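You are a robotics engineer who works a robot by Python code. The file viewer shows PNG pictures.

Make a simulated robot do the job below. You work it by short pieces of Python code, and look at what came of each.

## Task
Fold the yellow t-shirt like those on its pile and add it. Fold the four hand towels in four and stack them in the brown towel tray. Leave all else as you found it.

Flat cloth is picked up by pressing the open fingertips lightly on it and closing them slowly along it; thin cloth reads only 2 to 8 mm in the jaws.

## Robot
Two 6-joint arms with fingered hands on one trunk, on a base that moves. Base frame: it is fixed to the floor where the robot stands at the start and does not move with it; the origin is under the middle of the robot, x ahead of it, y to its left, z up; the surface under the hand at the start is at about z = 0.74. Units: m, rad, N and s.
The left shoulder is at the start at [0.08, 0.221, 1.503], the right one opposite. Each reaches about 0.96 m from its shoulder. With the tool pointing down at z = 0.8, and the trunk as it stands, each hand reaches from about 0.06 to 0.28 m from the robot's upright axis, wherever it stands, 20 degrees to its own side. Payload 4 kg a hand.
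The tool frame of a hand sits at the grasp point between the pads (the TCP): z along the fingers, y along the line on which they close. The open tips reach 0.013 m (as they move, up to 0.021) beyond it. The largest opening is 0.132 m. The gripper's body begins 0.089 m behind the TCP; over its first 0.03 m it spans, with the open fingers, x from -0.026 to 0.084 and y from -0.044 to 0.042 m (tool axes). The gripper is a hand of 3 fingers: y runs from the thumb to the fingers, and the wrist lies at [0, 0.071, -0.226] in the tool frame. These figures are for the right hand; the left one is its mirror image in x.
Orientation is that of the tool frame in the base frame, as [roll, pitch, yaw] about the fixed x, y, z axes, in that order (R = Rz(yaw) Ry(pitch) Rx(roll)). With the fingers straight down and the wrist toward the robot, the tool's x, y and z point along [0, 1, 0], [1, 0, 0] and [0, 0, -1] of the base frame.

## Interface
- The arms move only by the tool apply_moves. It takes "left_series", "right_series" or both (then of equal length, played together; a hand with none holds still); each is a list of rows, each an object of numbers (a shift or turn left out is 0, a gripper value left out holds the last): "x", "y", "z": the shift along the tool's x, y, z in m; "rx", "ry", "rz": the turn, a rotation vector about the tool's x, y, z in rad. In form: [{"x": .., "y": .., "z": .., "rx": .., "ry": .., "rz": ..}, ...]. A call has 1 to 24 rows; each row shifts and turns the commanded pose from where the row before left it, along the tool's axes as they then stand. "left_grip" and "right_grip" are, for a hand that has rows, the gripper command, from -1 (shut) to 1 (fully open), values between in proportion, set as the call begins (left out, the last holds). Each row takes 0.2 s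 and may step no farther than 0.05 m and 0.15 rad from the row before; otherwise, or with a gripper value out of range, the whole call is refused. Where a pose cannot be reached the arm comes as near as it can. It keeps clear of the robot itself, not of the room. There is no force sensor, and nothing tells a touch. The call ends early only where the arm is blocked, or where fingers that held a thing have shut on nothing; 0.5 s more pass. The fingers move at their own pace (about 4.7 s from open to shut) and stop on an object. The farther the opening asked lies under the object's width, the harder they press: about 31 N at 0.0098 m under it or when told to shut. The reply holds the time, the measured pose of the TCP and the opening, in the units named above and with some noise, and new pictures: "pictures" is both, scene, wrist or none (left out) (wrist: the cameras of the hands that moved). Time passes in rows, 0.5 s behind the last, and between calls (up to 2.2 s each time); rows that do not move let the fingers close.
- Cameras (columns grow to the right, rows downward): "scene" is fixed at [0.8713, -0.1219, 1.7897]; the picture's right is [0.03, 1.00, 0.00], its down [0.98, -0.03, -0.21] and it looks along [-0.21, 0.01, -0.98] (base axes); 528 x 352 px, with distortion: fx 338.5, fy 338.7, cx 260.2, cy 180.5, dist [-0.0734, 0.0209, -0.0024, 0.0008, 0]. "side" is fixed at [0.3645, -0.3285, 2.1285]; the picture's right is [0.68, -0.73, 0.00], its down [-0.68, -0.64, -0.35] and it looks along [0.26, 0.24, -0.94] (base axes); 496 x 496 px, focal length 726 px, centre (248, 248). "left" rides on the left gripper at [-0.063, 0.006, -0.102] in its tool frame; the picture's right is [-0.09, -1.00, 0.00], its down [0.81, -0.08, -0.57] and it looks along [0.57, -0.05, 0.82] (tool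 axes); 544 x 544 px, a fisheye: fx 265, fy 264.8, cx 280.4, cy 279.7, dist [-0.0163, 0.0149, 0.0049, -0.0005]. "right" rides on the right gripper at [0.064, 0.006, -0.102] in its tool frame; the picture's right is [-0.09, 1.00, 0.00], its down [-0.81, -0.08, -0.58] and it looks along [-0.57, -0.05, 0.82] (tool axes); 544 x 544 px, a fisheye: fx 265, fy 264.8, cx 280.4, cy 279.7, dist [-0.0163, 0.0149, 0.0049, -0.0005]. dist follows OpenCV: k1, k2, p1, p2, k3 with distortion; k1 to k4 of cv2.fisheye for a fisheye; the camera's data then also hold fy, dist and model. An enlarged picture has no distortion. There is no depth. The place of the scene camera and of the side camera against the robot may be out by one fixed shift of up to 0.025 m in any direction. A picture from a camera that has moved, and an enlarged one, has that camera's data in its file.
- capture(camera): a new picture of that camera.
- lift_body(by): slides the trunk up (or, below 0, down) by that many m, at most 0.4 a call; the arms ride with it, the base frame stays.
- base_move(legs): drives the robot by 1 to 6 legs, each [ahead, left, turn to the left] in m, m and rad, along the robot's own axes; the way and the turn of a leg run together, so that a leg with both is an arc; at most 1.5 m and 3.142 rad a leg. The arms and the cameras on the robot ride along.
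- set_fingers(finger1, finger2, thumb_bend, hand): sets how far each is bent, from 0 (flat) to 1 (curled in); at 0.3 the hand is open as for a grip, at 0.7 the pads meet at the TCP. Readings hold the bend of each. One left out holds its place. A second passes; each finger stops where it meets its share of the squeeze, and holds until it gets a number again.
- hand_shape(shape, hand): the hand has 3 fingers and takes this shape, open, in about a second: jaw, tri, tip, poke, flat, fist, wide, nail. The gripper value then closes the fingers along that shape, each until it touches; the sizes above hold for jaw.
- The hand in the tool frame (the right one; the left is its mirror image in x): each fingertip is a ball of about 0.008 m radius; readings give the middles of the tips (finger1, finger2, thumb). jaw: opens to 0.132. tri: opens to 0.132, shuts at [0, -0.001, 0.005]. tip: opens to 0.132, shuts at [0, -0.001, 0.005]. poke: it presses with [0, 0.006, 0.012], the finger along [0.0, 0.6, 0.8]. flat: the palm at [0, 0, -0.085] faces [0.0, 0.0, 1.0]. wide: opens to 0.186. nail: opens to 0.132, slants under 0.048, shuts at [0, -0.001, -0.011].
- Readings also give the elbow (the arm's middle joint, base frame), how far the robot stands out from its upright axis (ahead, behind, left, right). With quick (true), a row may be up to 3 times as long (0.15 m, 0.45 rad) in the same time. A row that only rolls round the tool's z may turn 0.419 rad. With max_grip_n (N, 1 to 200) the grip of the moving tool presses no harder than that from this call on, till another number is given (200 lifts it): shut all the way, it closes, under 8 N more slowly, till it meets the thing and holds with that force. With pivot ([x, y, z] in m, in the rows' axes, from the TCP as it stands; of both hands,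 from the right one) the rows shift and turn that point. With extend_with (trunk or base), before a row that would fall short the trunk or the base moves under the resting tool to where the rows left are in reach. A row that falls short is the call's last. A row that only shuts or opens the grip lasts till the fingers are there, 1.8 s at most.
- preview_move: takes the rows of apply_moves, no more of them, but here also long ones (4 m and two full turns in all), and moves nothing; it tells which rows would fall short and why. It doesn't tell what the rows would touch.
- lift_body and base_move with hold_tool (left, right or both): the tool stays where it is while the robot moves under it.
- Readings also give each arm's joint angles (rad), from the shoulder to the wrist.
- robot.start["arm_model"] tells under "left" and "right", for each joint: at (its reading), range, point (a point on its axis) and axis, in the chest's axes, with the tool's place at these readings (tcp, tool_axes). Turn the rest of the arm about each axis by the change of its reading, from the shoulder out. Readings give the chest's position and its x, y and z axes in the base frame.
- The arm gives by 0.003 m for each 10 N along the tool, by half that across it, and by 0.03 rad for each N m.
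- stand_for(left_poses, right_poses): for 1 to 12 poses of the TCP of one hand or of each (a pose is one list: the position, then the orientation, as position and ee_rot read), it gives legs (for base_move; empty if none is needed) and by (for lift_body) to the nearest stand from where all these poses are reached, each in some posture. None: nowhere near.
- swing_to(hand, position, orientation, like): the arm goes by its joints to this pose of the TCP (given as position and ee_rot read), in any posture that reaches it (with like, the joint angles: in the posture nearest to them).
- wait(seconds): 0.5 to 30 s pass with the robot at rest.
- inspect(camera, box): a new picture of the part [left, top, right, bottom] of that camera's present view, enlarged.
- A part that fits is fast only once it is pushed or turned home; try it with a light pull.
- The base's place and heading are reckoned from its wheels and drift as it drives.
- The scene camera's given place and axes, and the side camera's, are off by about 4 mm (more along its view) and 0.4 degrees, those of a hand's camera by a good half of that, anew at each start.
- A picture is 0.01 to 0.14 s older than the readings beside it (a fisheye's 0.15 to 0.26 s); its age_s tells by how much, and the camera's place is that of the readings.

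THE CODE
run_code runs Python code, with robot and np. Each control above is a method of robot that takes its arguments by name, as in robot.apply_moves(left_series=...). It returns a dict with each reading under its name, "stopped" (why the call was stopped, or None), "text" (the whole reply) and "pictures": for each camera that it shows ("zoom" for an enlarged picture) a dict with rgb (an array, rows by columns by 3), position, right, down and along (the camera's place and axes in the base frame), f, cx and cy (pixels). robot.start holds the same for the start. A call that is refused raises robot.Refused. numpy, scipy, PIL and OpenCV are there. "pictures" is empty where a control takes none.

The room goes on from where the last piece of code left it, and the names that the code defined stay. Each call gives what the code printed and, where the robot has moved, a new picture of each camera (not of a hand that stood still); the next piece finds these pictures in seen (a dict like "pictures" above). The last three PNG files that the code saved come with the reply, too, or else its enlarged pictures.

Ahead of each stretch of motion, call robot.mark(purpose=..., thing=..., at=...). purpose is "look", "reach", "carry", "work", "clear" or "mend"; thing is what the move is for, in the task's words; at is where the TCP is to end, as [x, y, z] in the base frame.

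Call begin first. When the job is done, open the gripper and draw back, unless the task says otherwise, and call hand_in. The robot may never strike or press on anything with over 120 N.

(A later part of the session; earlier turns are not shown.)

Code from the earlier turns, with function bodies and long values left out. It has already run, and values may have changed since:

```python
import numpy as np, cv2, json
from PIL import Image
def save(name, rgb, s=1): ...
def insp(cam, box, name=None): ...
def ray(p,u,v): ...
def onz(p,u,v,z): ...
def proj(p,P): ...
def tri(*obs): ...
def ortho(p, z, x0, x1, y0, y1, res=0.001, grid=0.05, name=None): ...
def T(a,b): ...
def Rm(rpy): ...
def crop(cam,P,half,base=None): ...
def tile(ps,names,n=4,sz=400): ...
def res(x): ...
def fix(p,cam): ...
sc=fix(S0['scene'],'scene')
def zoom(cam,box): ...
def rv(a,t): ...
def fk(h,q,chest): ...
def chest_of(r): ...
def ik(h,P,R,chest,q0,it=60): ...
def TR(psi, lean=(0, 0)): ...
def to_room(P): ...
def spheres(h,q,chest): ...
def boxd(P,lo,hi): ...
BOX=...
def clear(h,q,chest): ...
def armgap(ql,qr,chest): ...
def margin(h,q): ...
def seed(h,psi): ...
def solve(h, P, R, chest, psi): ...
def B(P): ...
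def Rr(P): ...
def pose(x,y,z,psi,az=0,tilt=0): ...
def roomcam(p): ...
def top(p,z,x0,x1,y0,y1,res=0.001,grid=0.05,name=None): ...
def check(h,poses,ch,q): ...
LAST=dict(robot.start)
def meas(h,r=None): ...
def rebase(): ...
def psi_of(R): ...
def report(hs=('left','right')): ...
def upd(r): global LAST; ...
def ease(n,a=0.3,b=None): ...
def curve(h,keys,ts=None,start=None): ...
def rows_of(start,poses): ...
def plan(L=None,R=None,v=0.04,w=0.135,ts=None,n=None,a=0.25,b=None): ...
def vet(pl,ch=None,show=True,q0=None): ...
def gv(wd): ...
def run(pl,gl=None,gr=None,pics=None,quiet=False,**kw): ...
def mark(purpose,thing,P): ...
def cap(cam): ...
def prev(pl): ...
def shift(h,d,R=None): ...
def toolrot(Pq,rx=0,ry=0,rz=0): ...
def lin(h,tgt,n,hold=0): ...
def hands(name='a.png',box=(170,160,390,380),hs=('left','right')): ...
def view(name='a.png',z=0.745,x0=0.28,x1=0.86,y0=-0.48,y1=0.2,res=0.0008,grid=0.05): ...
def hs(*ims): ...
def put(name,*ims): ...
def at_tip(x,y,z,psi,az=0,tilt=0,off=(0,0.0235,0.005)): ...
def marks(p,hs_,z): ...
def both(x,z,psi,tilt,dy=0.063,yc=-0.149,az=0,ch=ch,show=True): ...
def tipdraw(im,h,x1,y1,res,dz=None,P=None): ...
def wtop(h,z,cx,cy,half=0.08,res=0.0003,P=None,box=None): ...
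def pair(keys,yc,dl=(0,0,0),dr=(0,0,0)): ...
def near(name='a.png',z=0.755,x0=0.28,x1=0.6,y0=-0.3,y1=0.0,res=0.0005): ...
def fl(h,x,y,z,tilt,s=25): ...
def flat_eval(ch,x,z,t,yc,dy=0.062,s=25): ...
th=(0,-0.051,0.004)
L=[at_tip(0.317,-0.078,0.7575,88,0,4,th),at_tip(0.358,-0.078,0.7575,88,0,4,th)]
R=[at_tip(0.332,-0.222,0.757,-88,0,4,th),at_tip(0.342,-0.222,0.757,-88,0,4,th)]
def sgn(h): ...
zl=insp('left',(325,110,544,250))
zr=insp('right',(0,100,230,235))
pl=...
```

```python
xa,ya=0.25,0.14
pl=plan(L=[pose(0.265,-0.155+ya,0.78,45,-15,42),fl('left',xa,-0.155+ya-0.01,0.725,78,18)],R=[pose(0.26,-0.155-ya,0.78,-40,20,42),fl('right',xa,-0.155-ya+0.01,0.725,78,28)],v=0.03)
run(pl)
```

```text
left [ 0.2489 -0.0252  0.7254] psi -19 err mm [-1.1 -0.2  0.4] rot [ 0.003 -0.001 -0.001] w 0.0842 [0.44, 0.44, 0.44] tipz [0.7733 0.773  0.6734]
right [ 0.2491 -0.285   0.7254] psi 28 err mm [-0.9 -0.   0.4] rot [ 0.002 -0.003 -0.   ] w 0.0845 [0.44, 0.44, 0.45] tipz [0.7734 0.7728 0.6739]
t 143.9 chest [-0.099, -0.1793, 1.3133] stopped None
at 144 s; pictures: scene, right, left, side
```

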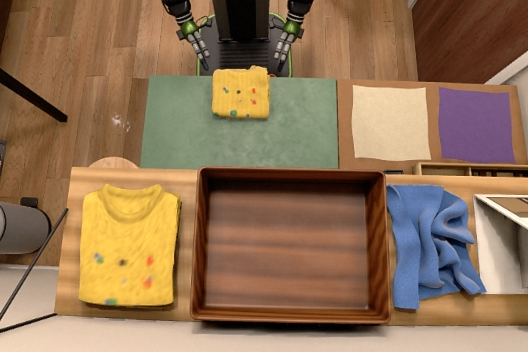

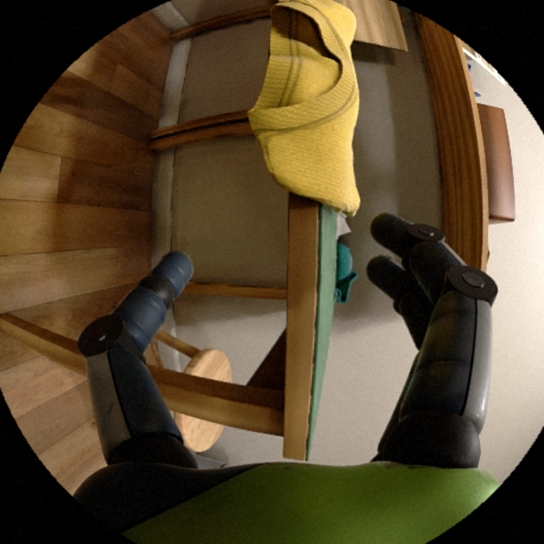

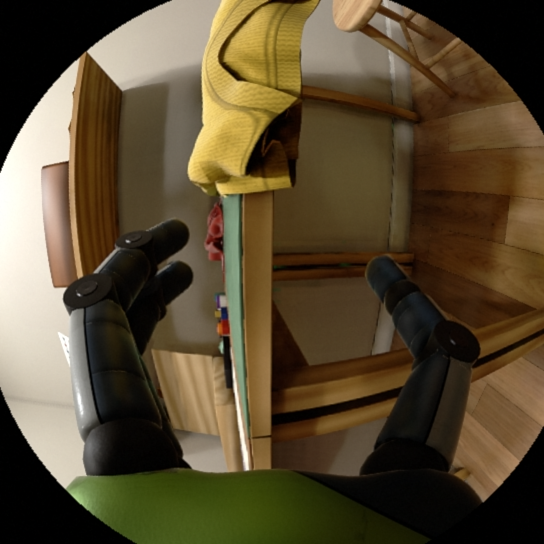

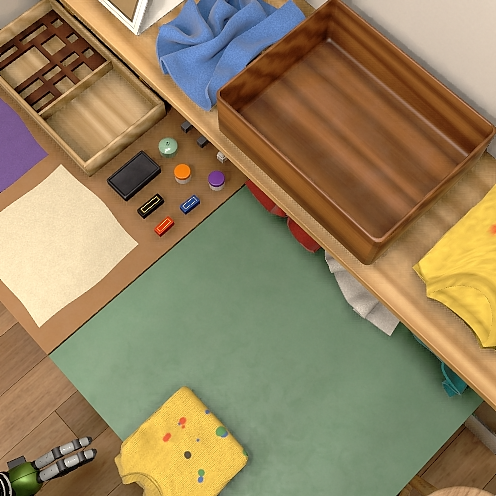

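```python
def front(p,x,y0,y1,z0,z1,res=0.0003,grid=0.02):
    q=roomcam(p);M=np.array([[0,0,1.],[0,1,0],[-1,0,0]])  # new x = z, new y = y, new z = -x
    for k in('position','right','down','along'):q[k]=M@np.array(q[k])
    return ortho(q,-x,z0,z1,y0,y1,res,grid)
zl=insp('left',(150,0,370,220));zr=insp('right',(200,0,420,230))
a=front(zl,0.295,-0.27,-0.04,0.67,0.79);b=front(zr,0.295,-0.27,-0.04,0.67,0.79)
Image.fromarray(np.vstack([a,b])).save('a.png')
put('b.png',np.rot90(zl['rgb'],-1),np.rot90(zr['rgb'],1))
print(Rr(zl['position']),Rr(zr['position']))
```

```text
[ 0.1354 -0.0553  0.7526] [ 0.1319 -0.2753  0.752 ]
at 144 s; pictures: a.png, b.png
```

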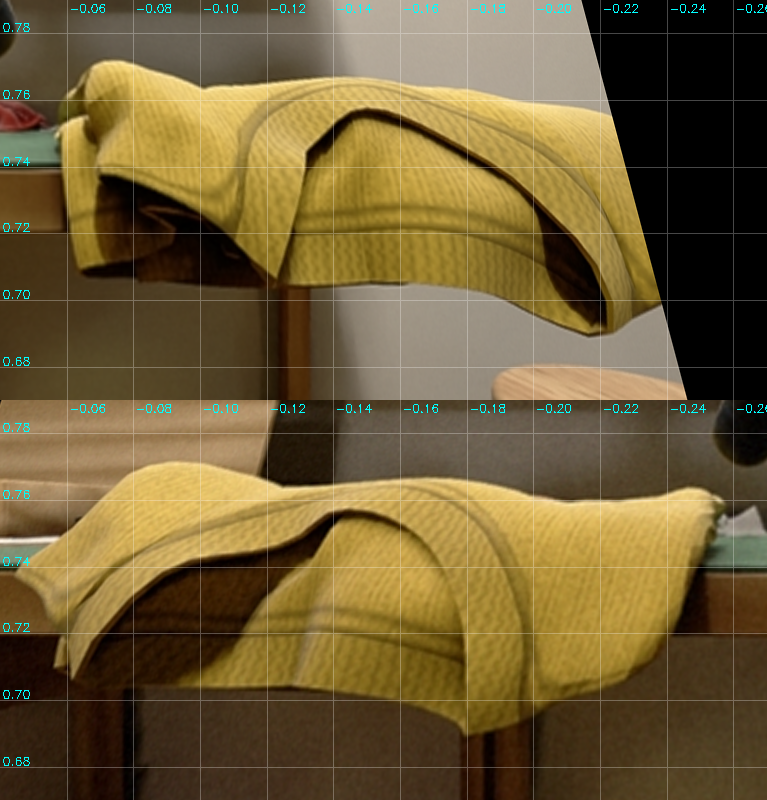

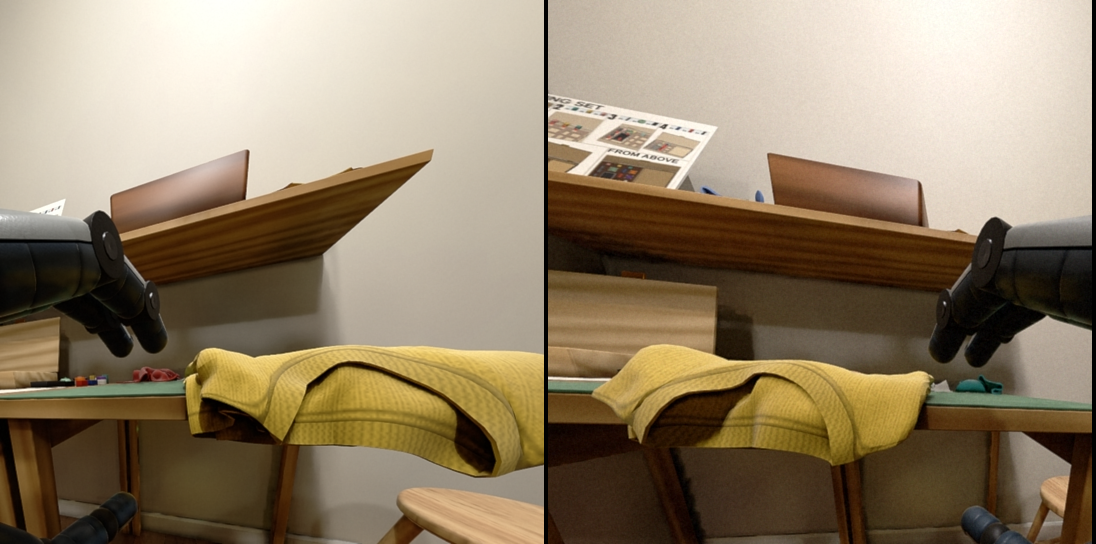

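```python
pl=plan(L=[fl('left',0.268,-0.078,0.733,83,18),fl('left',0.302,-0.088,0.737,85,18)],R=[fl('right',0.268,-0.235,0.733,83,28),fl('right',0.302,-0.218,0.737,85,28)],v=0.02,b=0.5)
vet(pl);prev(pl)
mark('reach','yellow t-shirt',fl('left',0.297,-0.088,0.742,85,18))
run(pl,gl=0.096,gr=0.096)
for h in('left','right'):
    P,R=meas(h);print(h,[Rr(P+R@np.array(t)) for t in LAST[h+'_fingertips']])
put('b.png',np.rot90(insp('left',(140,130,440,400))['rgb'],-1),np.rot90(insp('right',(130,130,430,400))['rgb'],1))
```

```text
left N 8 maxerr 0.000@4 margin 0.42@0 clear 0.043 table @7 q [-0.53 -0.58  1.8  -0.27 -0.46  0.36]
right N 8 maxerr 0.000@2 margin 0.41@0 clear 0.039 table @7 q [-0.57 -0.58  1.8  -0.21 -0.45  0.28]
armgap 0.049@7
every row is in reach
left fingertips at the last pose, as now bent (base frame): [[0.301, -0.118, 0.787], [0.31, -0.095, 0.787], [0.296, -0.103, 0.685]]
right fingertips at the last pose, as now bent (base frame): [[0.293, -0.218, 0.787], [0.304, -0.239, 0.787], [0.29, -0.233, 0.685]]
left [ 0.3011 -0.0876  0.7375] psi -18 err mm [-0.9  0.4  0.5] rot [-0.001 -0.002  0.003] w 0.0953 [0.41, 0.41, 0.41] tipz [0.793  0.7926 0.6804]
right [ 0.301  -0.2183  0.7372] psi 29 err mm [-1.  -0.3  0.2] rot [-0.003  0.001  0.003] w 0.0956 [0.41, 0.41, 0.41] tipz [0.7916 0.7925 0.6802]
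t 146.1 chest [-0.0984, -0.1792, 1.3133] stopped None
left [array([ 0.3072, -0.1018,  0.793 ]), array([ 0.3143, -0.0785,  0.7926]), array([ 0.3003, -0.087 ,  0.6804])]
right [array([ 0.3045, -0.2035,  0.7916]), array([ 0.316 , -0.224 ,  0.7925]), array([ 0.3003, -0.2187,  0.6802])]
at 146 s; pictures: scene, right, left, side, b.png
```

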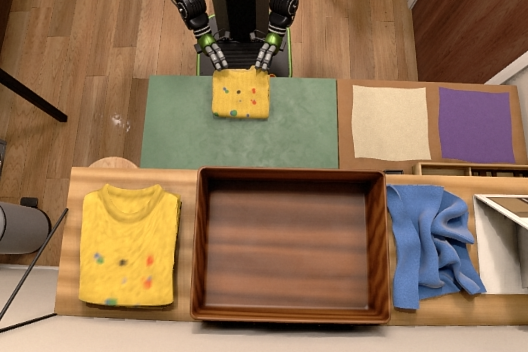

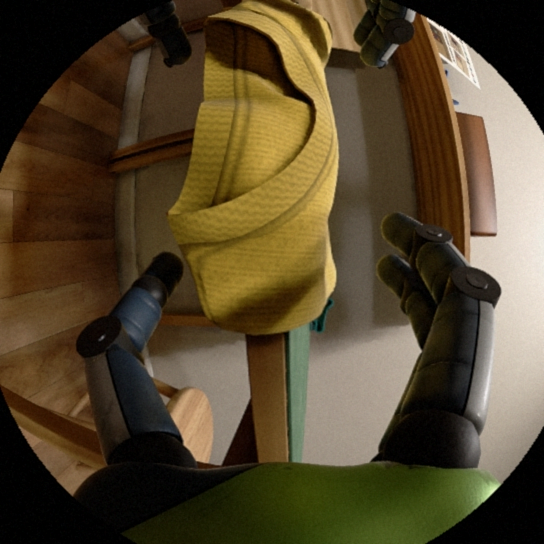

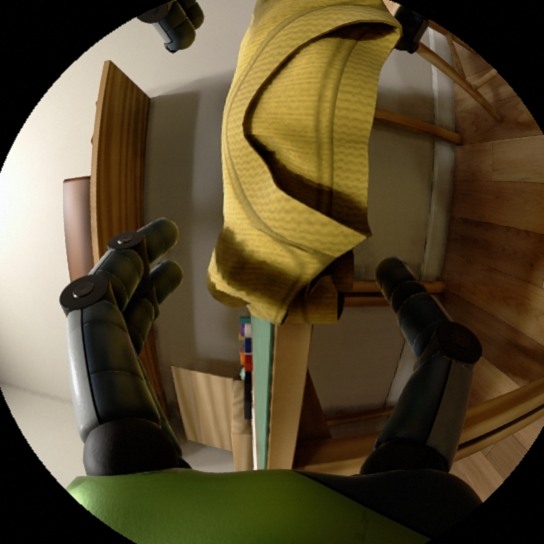

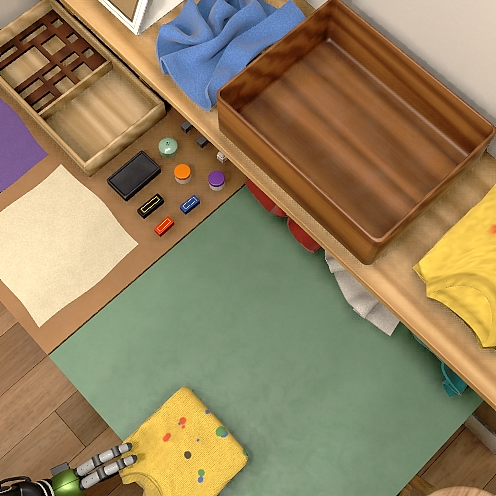

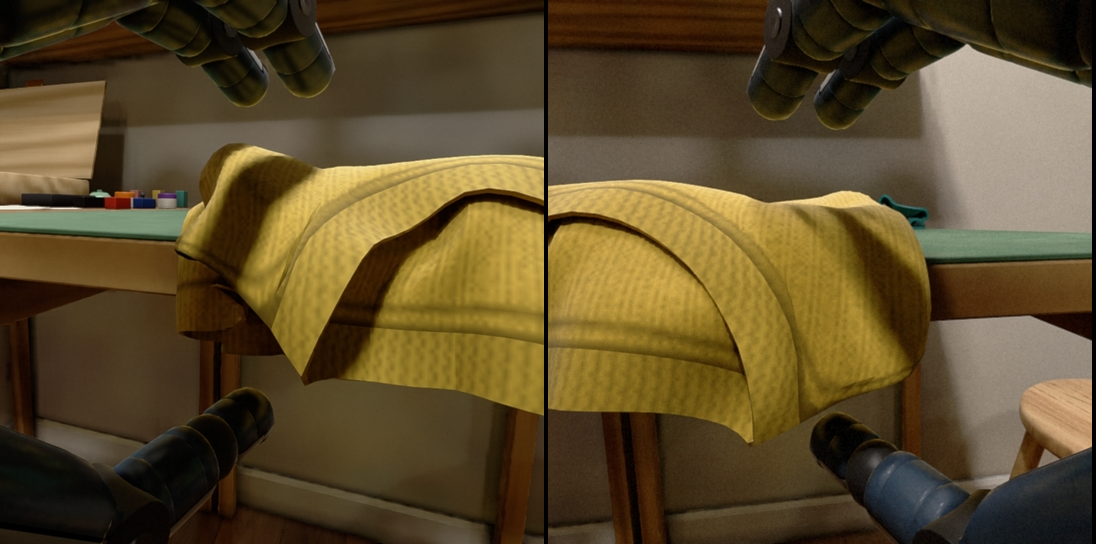

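```python
kl=[fl('left',0.3015,-0.088,0.740,85,18),fl('left',0.296,-0.088,0.743,83,18)];kr=[fl('right',0.3015,-0.218,0.740,85,28),fl('right',0.296,-0.218,0.743,83,28)]
s=np.arange(1,18)/17
pl={'left':curve('left',kl,[1,2.2])(np.minimum(1,s*1.2)),'right':curve('right',kr,[1,2.2])(np.minimum(1,s*1.2))}
run(pl,gl=0,gr=0)
def sideview(name='b.png',box=(130,130,430,400)): put(name,np.rot90(insp('left',box)['rgb'],-1),np.rot90(insp('right',box)['rgb'],1))
sideview()
```

```text
left [ 0.2969 -0.0883  0.7463] psi -17 err mm [ 0.9 -0.3  3.3] rot [-0.006 -0.009 -0.003] w 0.0162 [0.71, 0.71, 0.64] tipz [0.7522 0.7541 0.7311]
right [ 0.2993 -0.2178  0.7423] psi 30 err mm [ 3.3  0.2 -0.7] rot [-0.003 -0.004 -0.002] w 0.0126 [0.72, 0.69, 0.63] tipz [0.7463 0.7521 0.7187]
t 153.3 chest [-0.0968, -0.1795, 1.3134] stopped None
at 154 s; pictures: scene, right, left, side, b.png
```

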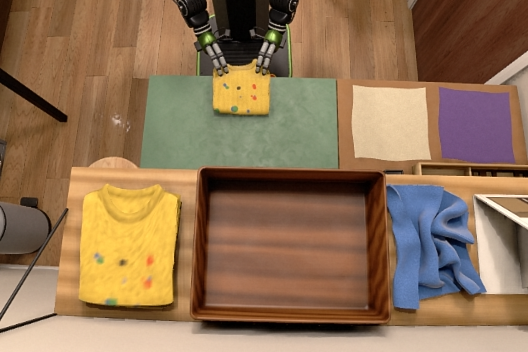

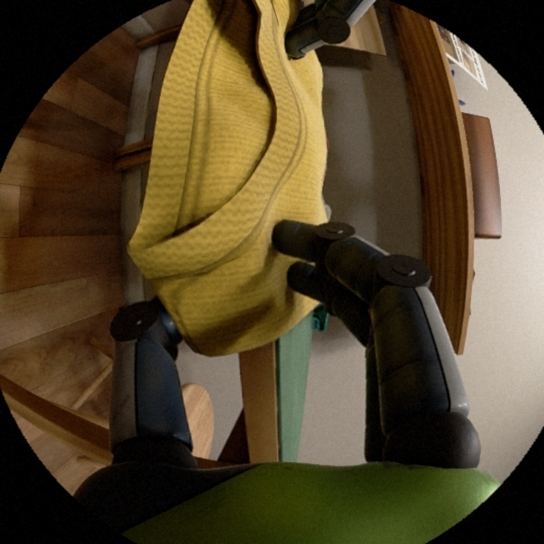

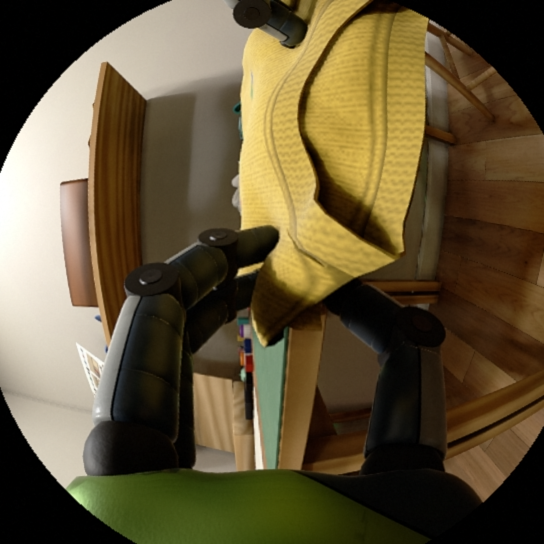

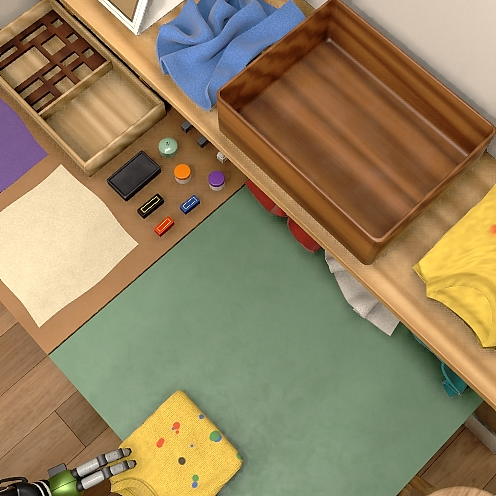

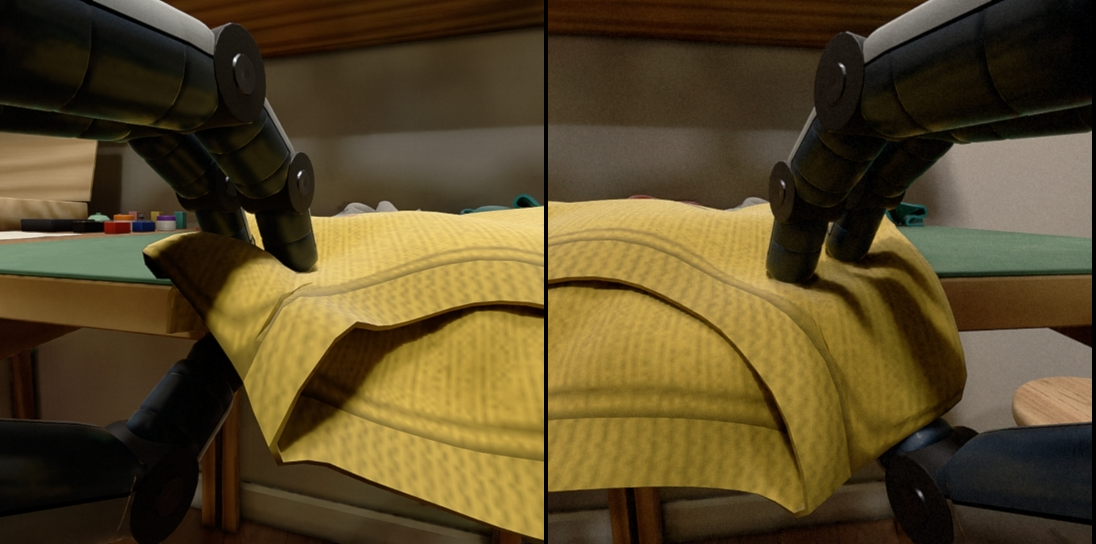

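```python
def tipsR():
    for h in('left','right'):
        P,R=meas(h);print(h,[Rr(P+R@np.array(t)) for t in LAST[h+'_fingertips']],LAST[h+'_fingertips'])
tipsR();print(LAST['text'])
put('b.png',np.rot90(insp('left',(230,230,400,400))['rgb'],-1),np.rot90(insp('right',(130,230,300,400))['rgb'],1))
```

```text
left [array([ 0.2962, -0.101 ,  0.7522]), array([ 0.3045, -0.0776,  0.7541]), array([ 0.2962, -0.0887,  0.7311])] [[-0.0123, 0.0062, 0.0026], [0.0125, 0.0082, 0.003], [-0.0006, -0.0152, 0.0012]]
right [array([ 0.2959, -0.2045,  0.7463]), array([ 0.3111, -0.2252,  0.7521]), array([ 0.3011, -0.2168,  0.7187])] [[0.0133, 0.0044, 0.0027], [-0.0121, 0.0105, 0.0058], [0.0001, -0.0232, 0.0049]]
clock: 153.3
left_position: [0.2921, -0.103, 0.7463]
left_ee_rot: [1.682, 0.003, 1.204]
left_width: 0.0162
left_shape: jaw
left_bend: [0.71, 0.71, 0.64]
left_fingertips: [[-0.0123, 0.0062, 0.0026], [0.0125, 0.0082, 0.003], [-0.0006, -0.0152, 0.0012]]
left_joint angles: [-0.553, -0.616, 0.0, 1.868, -0.262, -0.511, 0.367]
left_elbow: [-0.177, 0.139, 0.986]
right_position: [0.288, -0.2325, 0.7423]
right_ee_rot: [1.691, 0.004, 2.007]
right_width: 0.0126
right_shape: jaw
right_bend: [0.72, 0.69, 0.63]
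right_fingertips: [[0.0133, 0.0044, 0.0027], [-0.0121, 0.0105, 0.0058], [0.0001, -0.0232, 0.0049]]
right_joint angles: [-0.611, -0.597, 0.0, 1.852, -0.248, -0.524, 0.34]
right_elbow: [-0.165, -0.503, 0.982]
left joints allow a turn about the tool's z of: [2.967, -2.618]
right joints allow a turn about the tool's z of: [2.618, -2.967]
trunk travel left (down, up): [-0.566, 0.274]
robot x, y, heading: [-0.0984, -0.1773, 0.004]
stands out: [0.41, 0.29, 0.39, 0.4]
chest position: [-0.0968, -0.1795, 1.3134]
chest axes: [[1.0, 0.0004, -0.0013], [-0.0004, 1.0, 0.0003], [0.0013, -0.0003, 1.0]]
at 154 s; pictures: b.png
```

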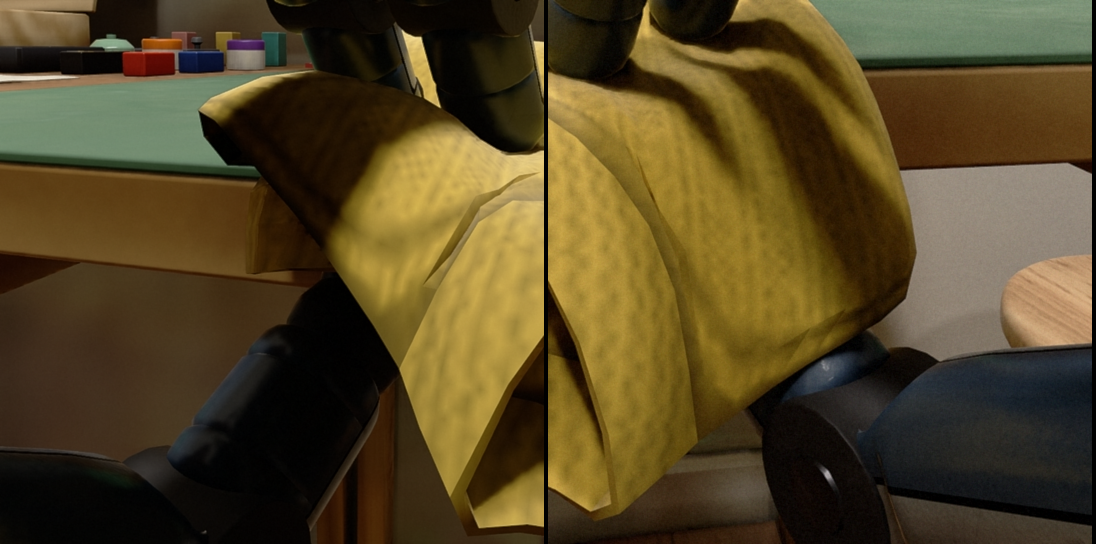

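```python
mark('carry','yellow t-shirt',fl('left',0.795,-0.263,1.175,50,18))
pl=plan(L=[shift('left',[-0.008,0,0.003]),shift('left',[-0.008,0,0.035])],R=[shift('right',[-0.008,0,0.003]),shift('right',[-0.008,0,0.035])],v=0.01,ts=[1,2.5])
run(pl);tipsR();sideview(box=(100,100,460,460))
```

```text
left [ 0.2868 -0.0876  0.7783] psi -17 err mm [-1.2  0.4  0.3] rot [-0.003 -0.003 -0.003] w 0.015 [0.71, 0.71, 0.64] tipz [0.7842 0.7842 0.7631]
right [ 0.287  -0.2176  0.7783] psi 28 err mm [-1.   0.4  0.3] rot [-0.001  0.002 -0.   ] w 0.0112 [0.7, 0.71, 0.65] tipz [0.7865 0.7853 0.7638]
t 156.5 chest [-0.0984, -0.1792, 1.3133] stopped None
left [array([ 0.2862, -0.1003,  0.7842]), array([ 0.2938, -0.0772,  0.7842]), array([ 0.2861, -0.088 ,  0.7631])] [[-0.0123, 0.0062, 0.0026], [0.012, 0.0063, 0.0027], [-0.0006, -0.0152, 0.0012]]
right [array([ 0.2861, -0.2047,  0.7865]), array([ 0.2971, -0.2255,  0.7853]), array([ 0.2874, -0.2178,  0.7638])] [[0.0118, 0.0088, 0.0042], [-0.0117, 0.0076, 0.0043], [-0.0003, -0.0144, 0.002]]
at 157 s; pictures: scene, right, left, side, b.png
```

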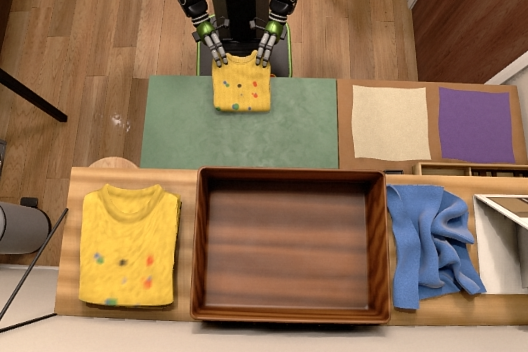

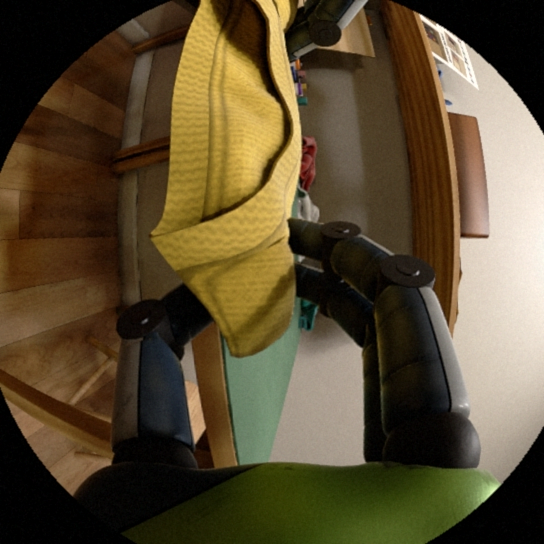

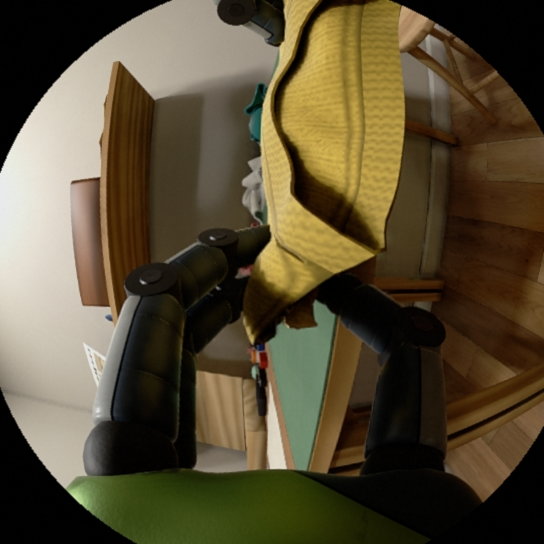

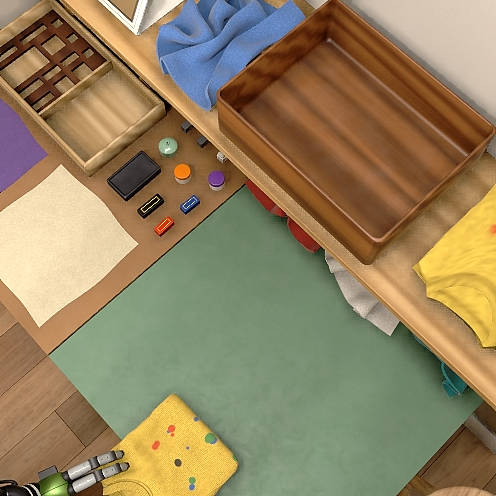

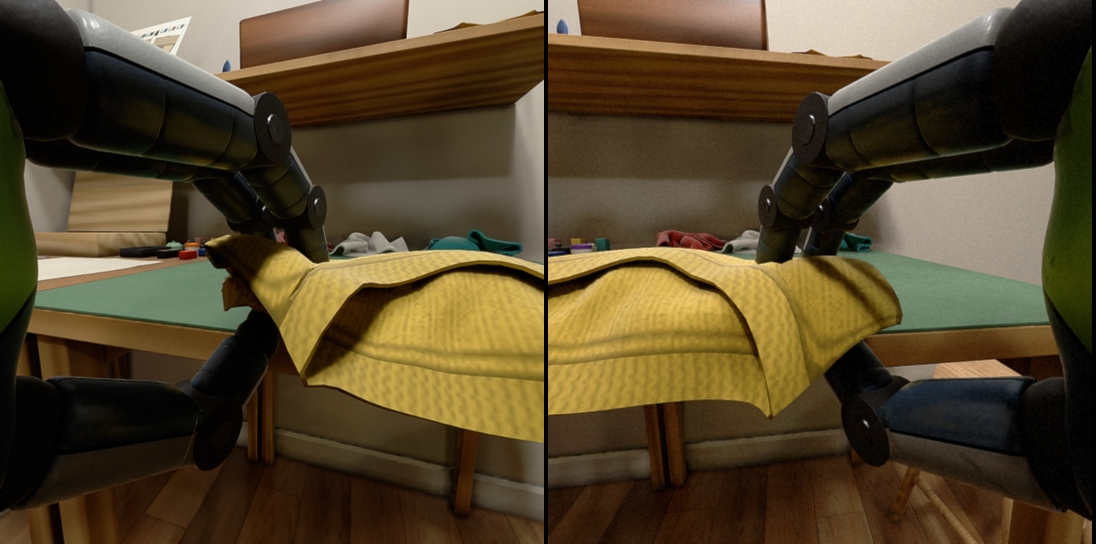

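```python
def fpair(keys,sl=18,sr=28):
    return dict(L=[fl('left',x,yc+dy,z,t,sl) for x,yc,z,dy,t in keys],R=[fl('right',x,yc-dy,z,t,sr) for x,yc,z,dy,t in keys])
pl=plan(**fpair([(0.33,-0.153,0.83,0.065,80),(0.38,-0.153,0.88,0.065,78)]),v=0.025);vet(pl);run(pl);sideview(box=(60,60,500,500))
```

```text
left N 8 maxerr 0.000@7 margin 0.34@7 clear 0.061 table @2 q [-0.36 -0.43  2.23  0.   -1.13 -0.01]
right N 8 maxerr 0.000@7 margin 0.34@7 clear 0.057 table @1 q [-0.35 -0.44  2.23  0.06 -1.13 -0.1 ]
armgap 0.047@7
left [ 0.3786 -0.0878  0.8806] psi -18 err mm [-1.4  0.2  0.6] rot [-0.001 -0.007 -0.003] w 0.015 [0.71, 0.72, 0.64] tipz [0.8861 0.8862 0.8655]
right [ 0.3792 -0.2173  0.8804] psi 28 err mm [-0.8  0.7  0.4] rot [ 0.001 -0.002  0.002] w 0.0112 [0.7, 0.71, 0.65] tipz [0.8881 0.8866 0.8659]
t 160.2 chest [-0.0978, -0.1791, 1.3133] stopped None
at 160 s; pictures: scene, right, left, side, b.png
```

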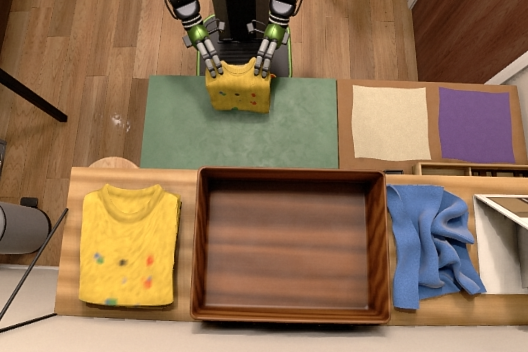

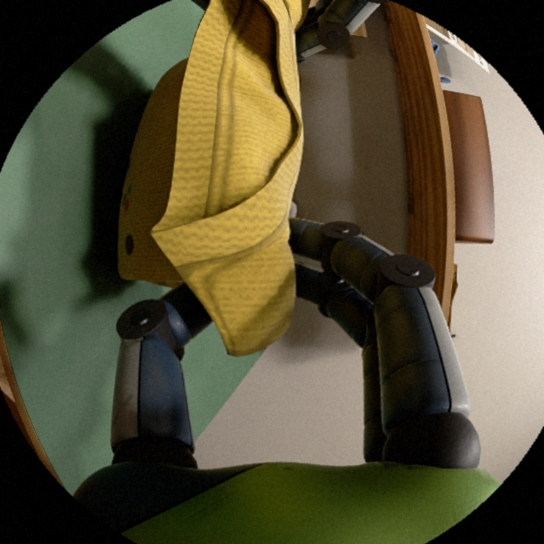

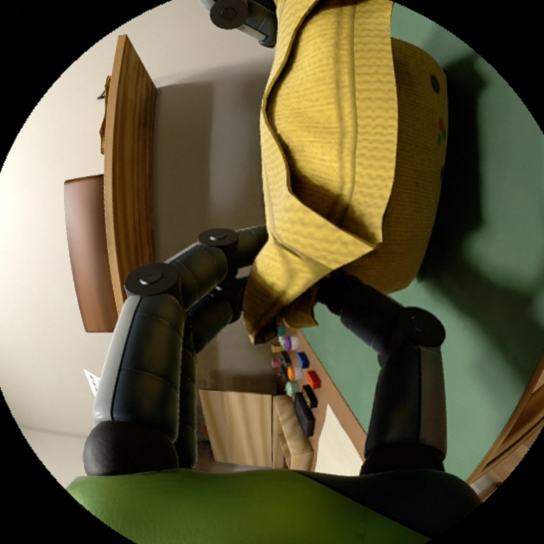

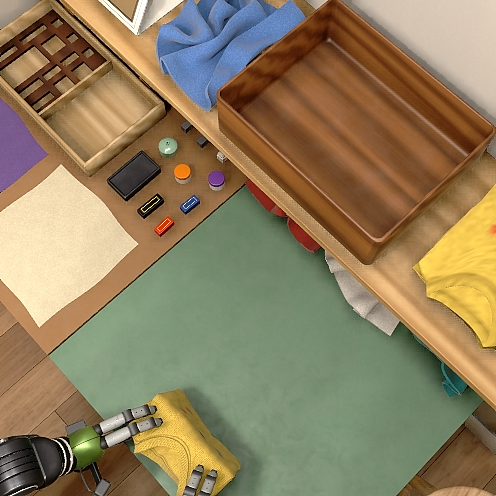

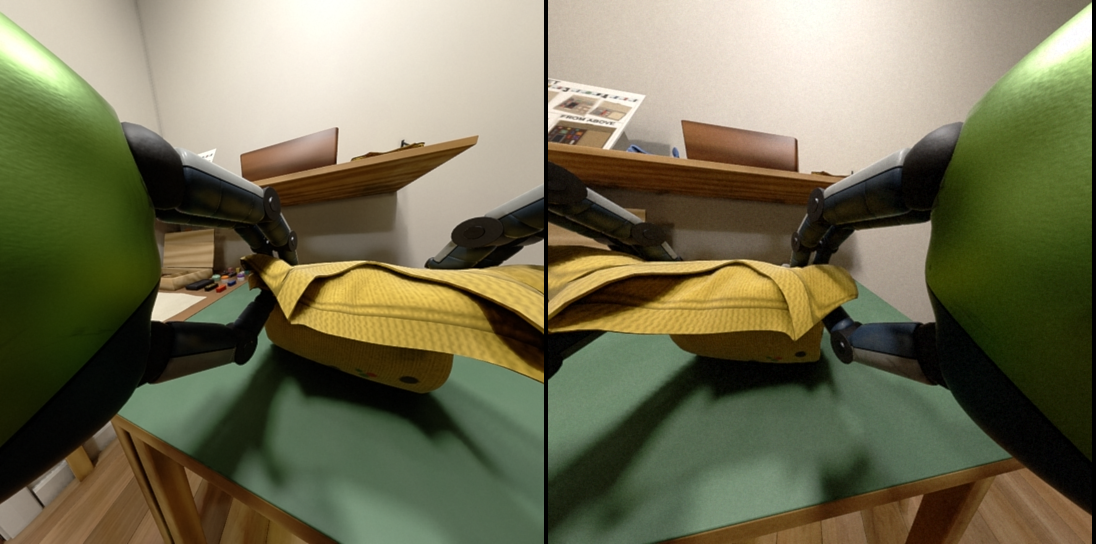

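```python
r=upd(robot.lift_body(by=0.26));rebase();report()
pl=plan(**fpair([(0.46,-0.22,1.23,0.065,82),(0.60,-0.323,1.34,0.065,85)]),v=0.035);vet(pl);prev(pl)
```

```text
left [ 0.3793 -0.0884  1.1391] psi -19 err mm [0. 0. 0.] rot [0. 0. 0.] w 0.015 [0.71, 0.72, 0.64] tipz [1.1446 1.1447 1.124 ]
right [ 0.3795 -0.2179  1.139 ] psi 28 err mm [0. 0. 0.] rot [0. 0. 0.] w 0.0112 [0.7, 0.71, 0.65] tipz [1.1467 1.1452 1.1245]
t 164.1 chest [-0.0978, -0.1792, 1.5728] stopped None
left N 14 maxerr 0.000@0 margin 0.33@2 clear 0.208 trayF @13 q [-0.56  0.42  1.83 -0.14 -1.47  0.15]
right N 14 maxerr 0.000@0 margin 0.27@4 clear 0.250 shelf @13 q [ 0.27  0.29  2.03  0.48 -1.66 -0.5 ]
armgap 0.047@0
every row is in reach
left fingertips at the last pose, as now bent (base frame): [[0.587, -0.3, 1.346], [0.596, -0.277, 1.345], [0.588, -0.287, 1.325]]
right fingertips at the last pose, as now bent (base frame): [[0.579, -0.404, 1.349], [0.589, -0.426, 1.347], [0.581, -0.417, 1.328]]
at 164 s; pictures: scene, right, left, side
```

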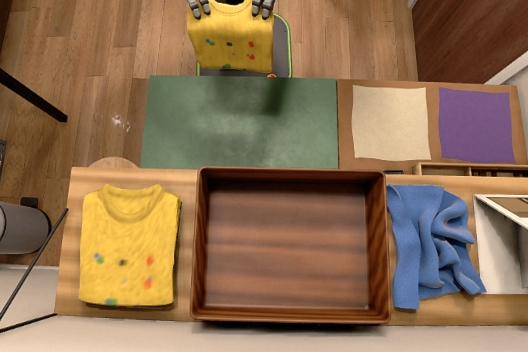

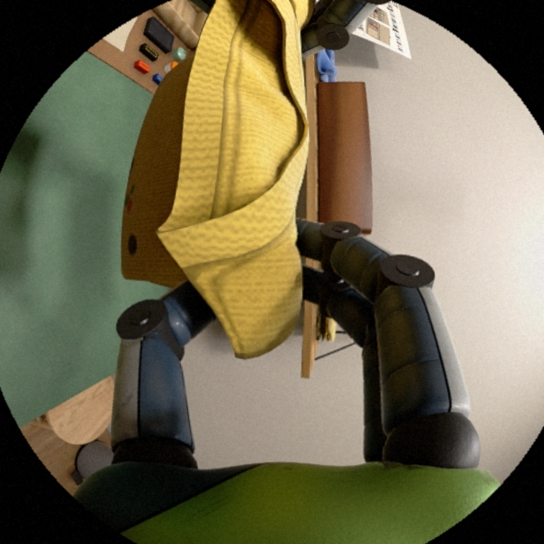

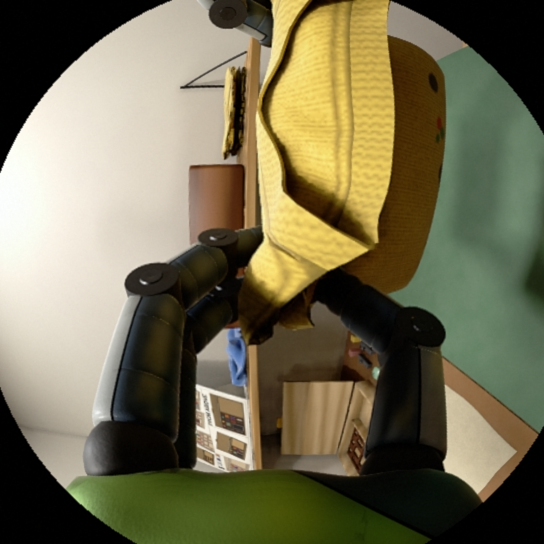

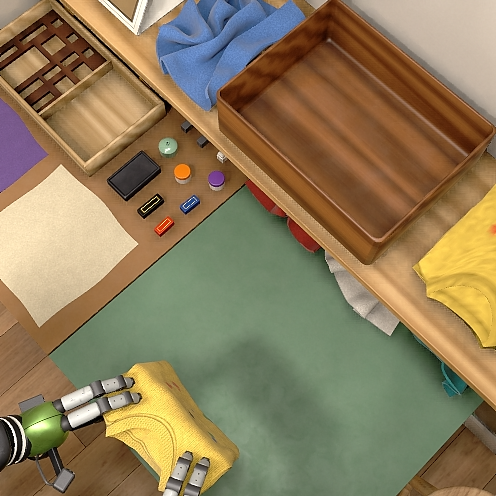

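```python
zl=insp('left',(160,30,290,260))
a=front(zl,0.77,-0.5,-0.1,1.07,1.26,res=0.0004,grid=0.02)
zr=insp('right',(280,60,400,400));b=front(zr,0.745,-0.5,0.2,1.07,1.26,res=0.0007,grid=0.02)
Image.fromarray(np.vstack([a,b[:,:a.shape[1]] if b.shape[1]>=a.shape[1] else np.pad(b,((0,0),(0,a.shape[1]-b.shape[1]),(0,0)))])).save('a.png')
print(Rr(zl['position']),Rr(zr['position']))
X,e=tri((seen['left'],433,83),(seen['right'],132,244));print('dark dot on lower half',Rr(X),e)
for u,v in[(232,70),(200,68),(268,71)]: print(Rr(onz(fix(seen['scene'],'scene'),u,v,1.01)))
```

```text
[ 0.2656 -0.1182  1.1658] [ 0.2623 -0.2083  1.1657]
dark dot on lower half [ 0.3907 -0.2071  1.038 ] [0.0006867127658799764, 0.0006867127658799909]
[ 0.4435 -0.1605  1.01  ]
[ 0.4395 -0.2409  1.01  ]
[ 0.4442 -0.0708  1.01  ]
at 164 s; pictures: a.png
```

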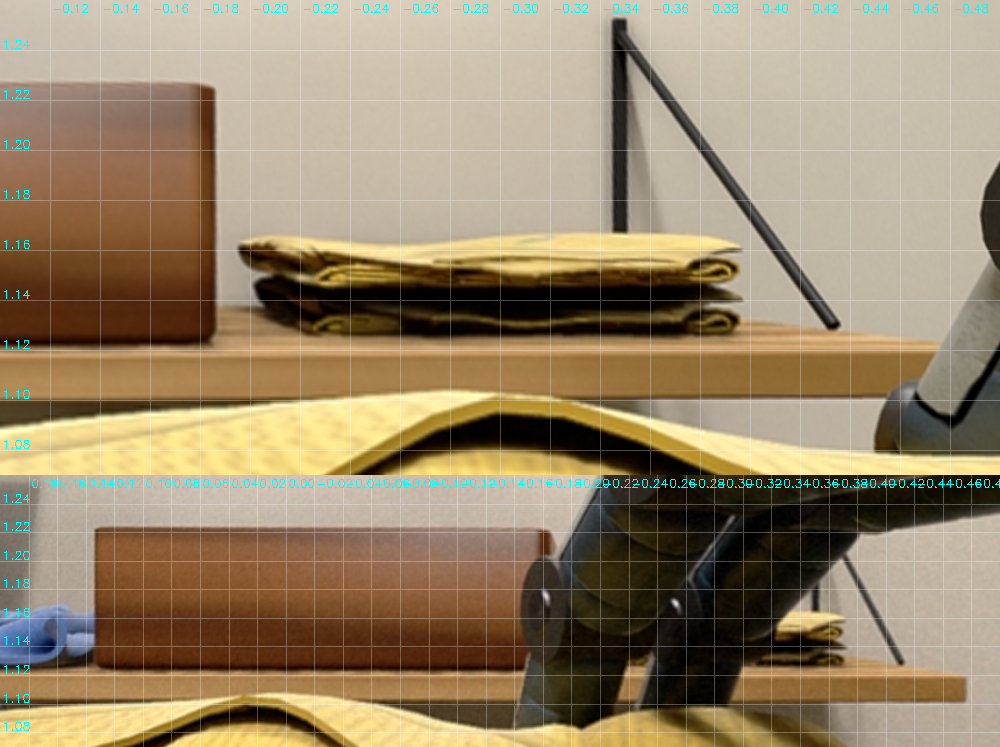

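```python
BOX['pile']=([0.765,-0.412,1.12],[0.985,-0.232,1.163]);BOX['shelf']=([0.725,-0.455,1.10],[1.02,0.9,1.123])
pl=plan(**fpair([(0.46,-0.22,1.23,0.065,82),(0.60,-0.322,1.345,0.065,85)]),v=0.035)
mark('carry','yellow t-shirt',fl('left',0.825,-0.256,1.187,47,18))
run(pl,quiet=True)
r=upd(robot.base_move(legs=[[0.14,0,0]]));rebase();report()
pl=plan(**fpair([(0.85,-0.321,1.345,0.065,82),(0.928,-0.321,1.33,0.065,80)]),v=0.03,b=0.45);vet(pl);prev(pl)
```

```text
left [ 0.7432 -0.2502  1.3428] psi -18 err mm [0. 0. 0.] rot [0. 0. 0.] w 0.015 [0.71, 0.71, 0.64] tipz [1.3505 1.3488 1.3276]
right [ 0.7415 -0.3801  1.3453] psi 25 err mm [0. 0. 0.] rot [0. 0. 0.] w 0.0112 [0.7, 0.71, 0.65] tipz [1.3537 1.3522 1.3308]
t 170.6 chest [0.0472, -0.1815, 1.5727] stopped None
left N 10 maxerr 0.000@0 margin 0.51@0 clear 0.085 trayR @9 q [-0.42  0.9   0.99 -0.04 -1.19  0.06]
right N 10 maxerr 0.000@0 margin 0.33@0 clear 0.052 stay3 @9 q [ 0.2   0.75  1.27  0.4  -1.44 -0.57]
armgap 0.047@0
every row is in reach
left fingertips at the last pose, as now bent (base frame): [[0.911, -0.315, 1.339], [0.92, -0.292, 1.337], [0.91, -0.302, 1.317]]
right fingertips at the last pose, as now bent (base frame): [[0.905, -0.419, 1.339], [0.915, -0.44, 1.338], [0.905, -0.432, 1.318]]
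at 171 s; pictures: scene, right, left, side
```

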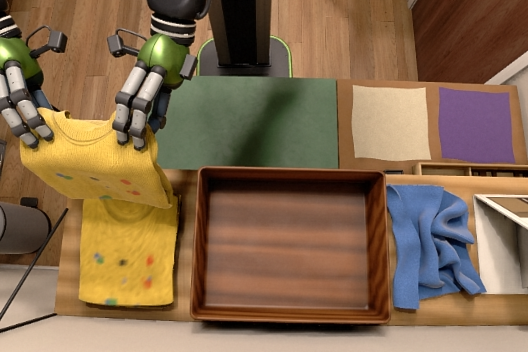

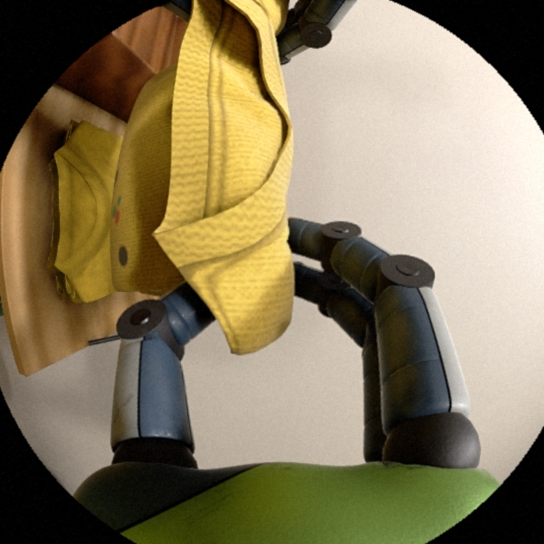

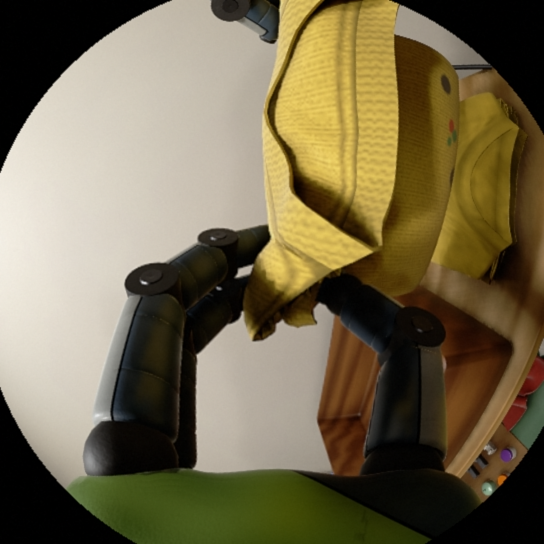

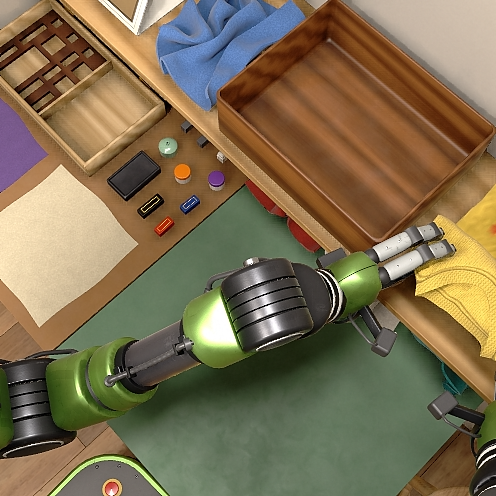

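```python
z1=zoom('scene',[0,90,200,230]);im=z1['rgb'].copy()
for h in('left','right'):
    P,R=meas(h)
    for t in LAST[h+'_fingertips'][:2]:
        u,v=proj(z1,P+R@np.array(t))[0];cv2.circle(im,(int(u),int(v)),3,(255,0,255),-1)
save('a.png',im,2)
X,e=tri((seen['left'],446,84),(seen['right'],123,256));print('dark dot on lower half',Rr(X),e)
s2=fix(seen['scene'],'scene')
for u,v in[(178,206),(112,202),(57,194)]: print(Rr(onz(s2,u,v,1.205)))
put('b.png',top(z1,1.205,0.68,0.86,-0.48,-0.18,0.0004,0.02))
```

```text
dark dot on lower half [ 0.7559 -0.3713  1.2437] [0.0008920124018302835, 0.0008920124018301832]
[ 0.8113 -0.2221  1.205 ]
[ 0.8077 -0.3372  1.205 ]
[ 0.7967 -0.4375  1.205 ]
at 173 s; pictures: a.png, b.png
```

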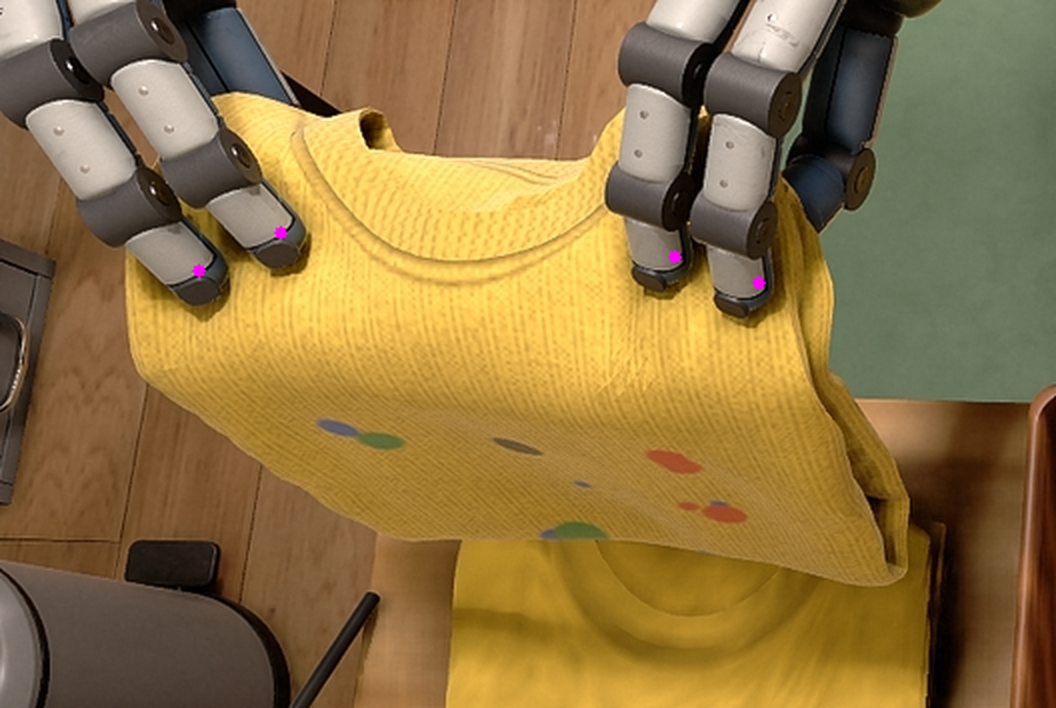

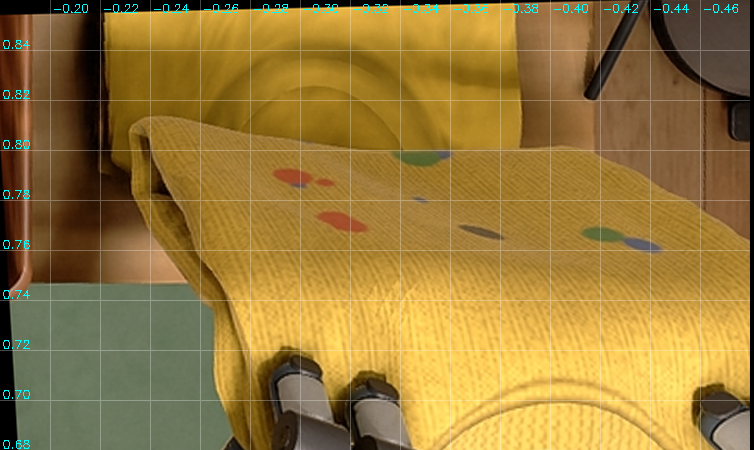

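```python
pl=plan(**fpair([(0.86,-0.315,1.342,0.065,82),(0.92,-0.315,1.325,0.065,79)]),v=0.03,b=0.45);vet(pl);run(pl,quiet=True)
pl=plan(**fpair([(0.922,-0.315,1.298,0.065,77),(0.886,-0.315,1.268,0.065,70),(0.853,-0.315,1.237,0.065,61),(0.833,-0.315,1.21,0.065,53)]),v=0.014,w=0.06);vet(pl);run(pl)
def shelfview(name='a.png',z=1.175,x0=0.70,x1=1.04,y0=-0.48,y1=-0.16,res=0.0005):
    c=np.array([proj(sc,B([x,y,z]))[0] for x in(x0,x1) for y in(y0,y1)]);zc=zoom('scene',[max(0,c[:,0].min()-4),max(0,c[:,1].min()-4),min(528,c[:,0].max()+4),min(352,c[:,1].max()+4)])
    put(name,top(zc,z,x0,x1,y0,y1,res,0.05),top(cap('side'),z,x0,x1,y0,y1,res,0.05));return zc
shelfview();sideview(box=(60,60,500,500))
```

```text
left N 10 maxerr 0.000@0 margin 0.51@0 clear 0.079 trayR @9 q [-0.42  0.87  1.04 -0.04 -1.23  0.05]
right N 10 maxerr 0.000@0 margin 0.33@0 clear 0.061 stay3 @9 q [ 0.19  0.73  1.31  0.38 -1.47 -0.56]
armgap 0.047@9
left N 19 maxerr 0.000@13 margin 0.37@18 clear 0.018 trayR @18 q [-0.46  0.81  1.05 -0.02 -1.63  0.09]
right N 19 maxerr 0.000@11 margin 0.18@18 clear 0.045 pile @18 q [ 0.14  0.62  1.4   0.13 -1.82 -0.53]
armgap 0.030@18
left [ 0.8314 -0.2503  1.2118] psi -18 err mm [-1.6 -0.3  1.8] rot [ 0.001 -0.004 -0.002] w 0.0151 [0.71, 0.72, 0.64] tipz [1.2149 1.2145 1.1989]
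right [ 0.831  -0.3798  1.211 ] psi 28 err mm [-2.   0.2  1. ] rot [-0.    -0.002 -0.   ] w 0.0102 [0.71, 0.71, 0.65] tipz [1.2143 1.2129 1.1978]
t 180.5 chest [0.0458, -0.1816, 1.5728] stopped None
at 181 s; pictures: scene, right, left, side, a.png, b.png
```

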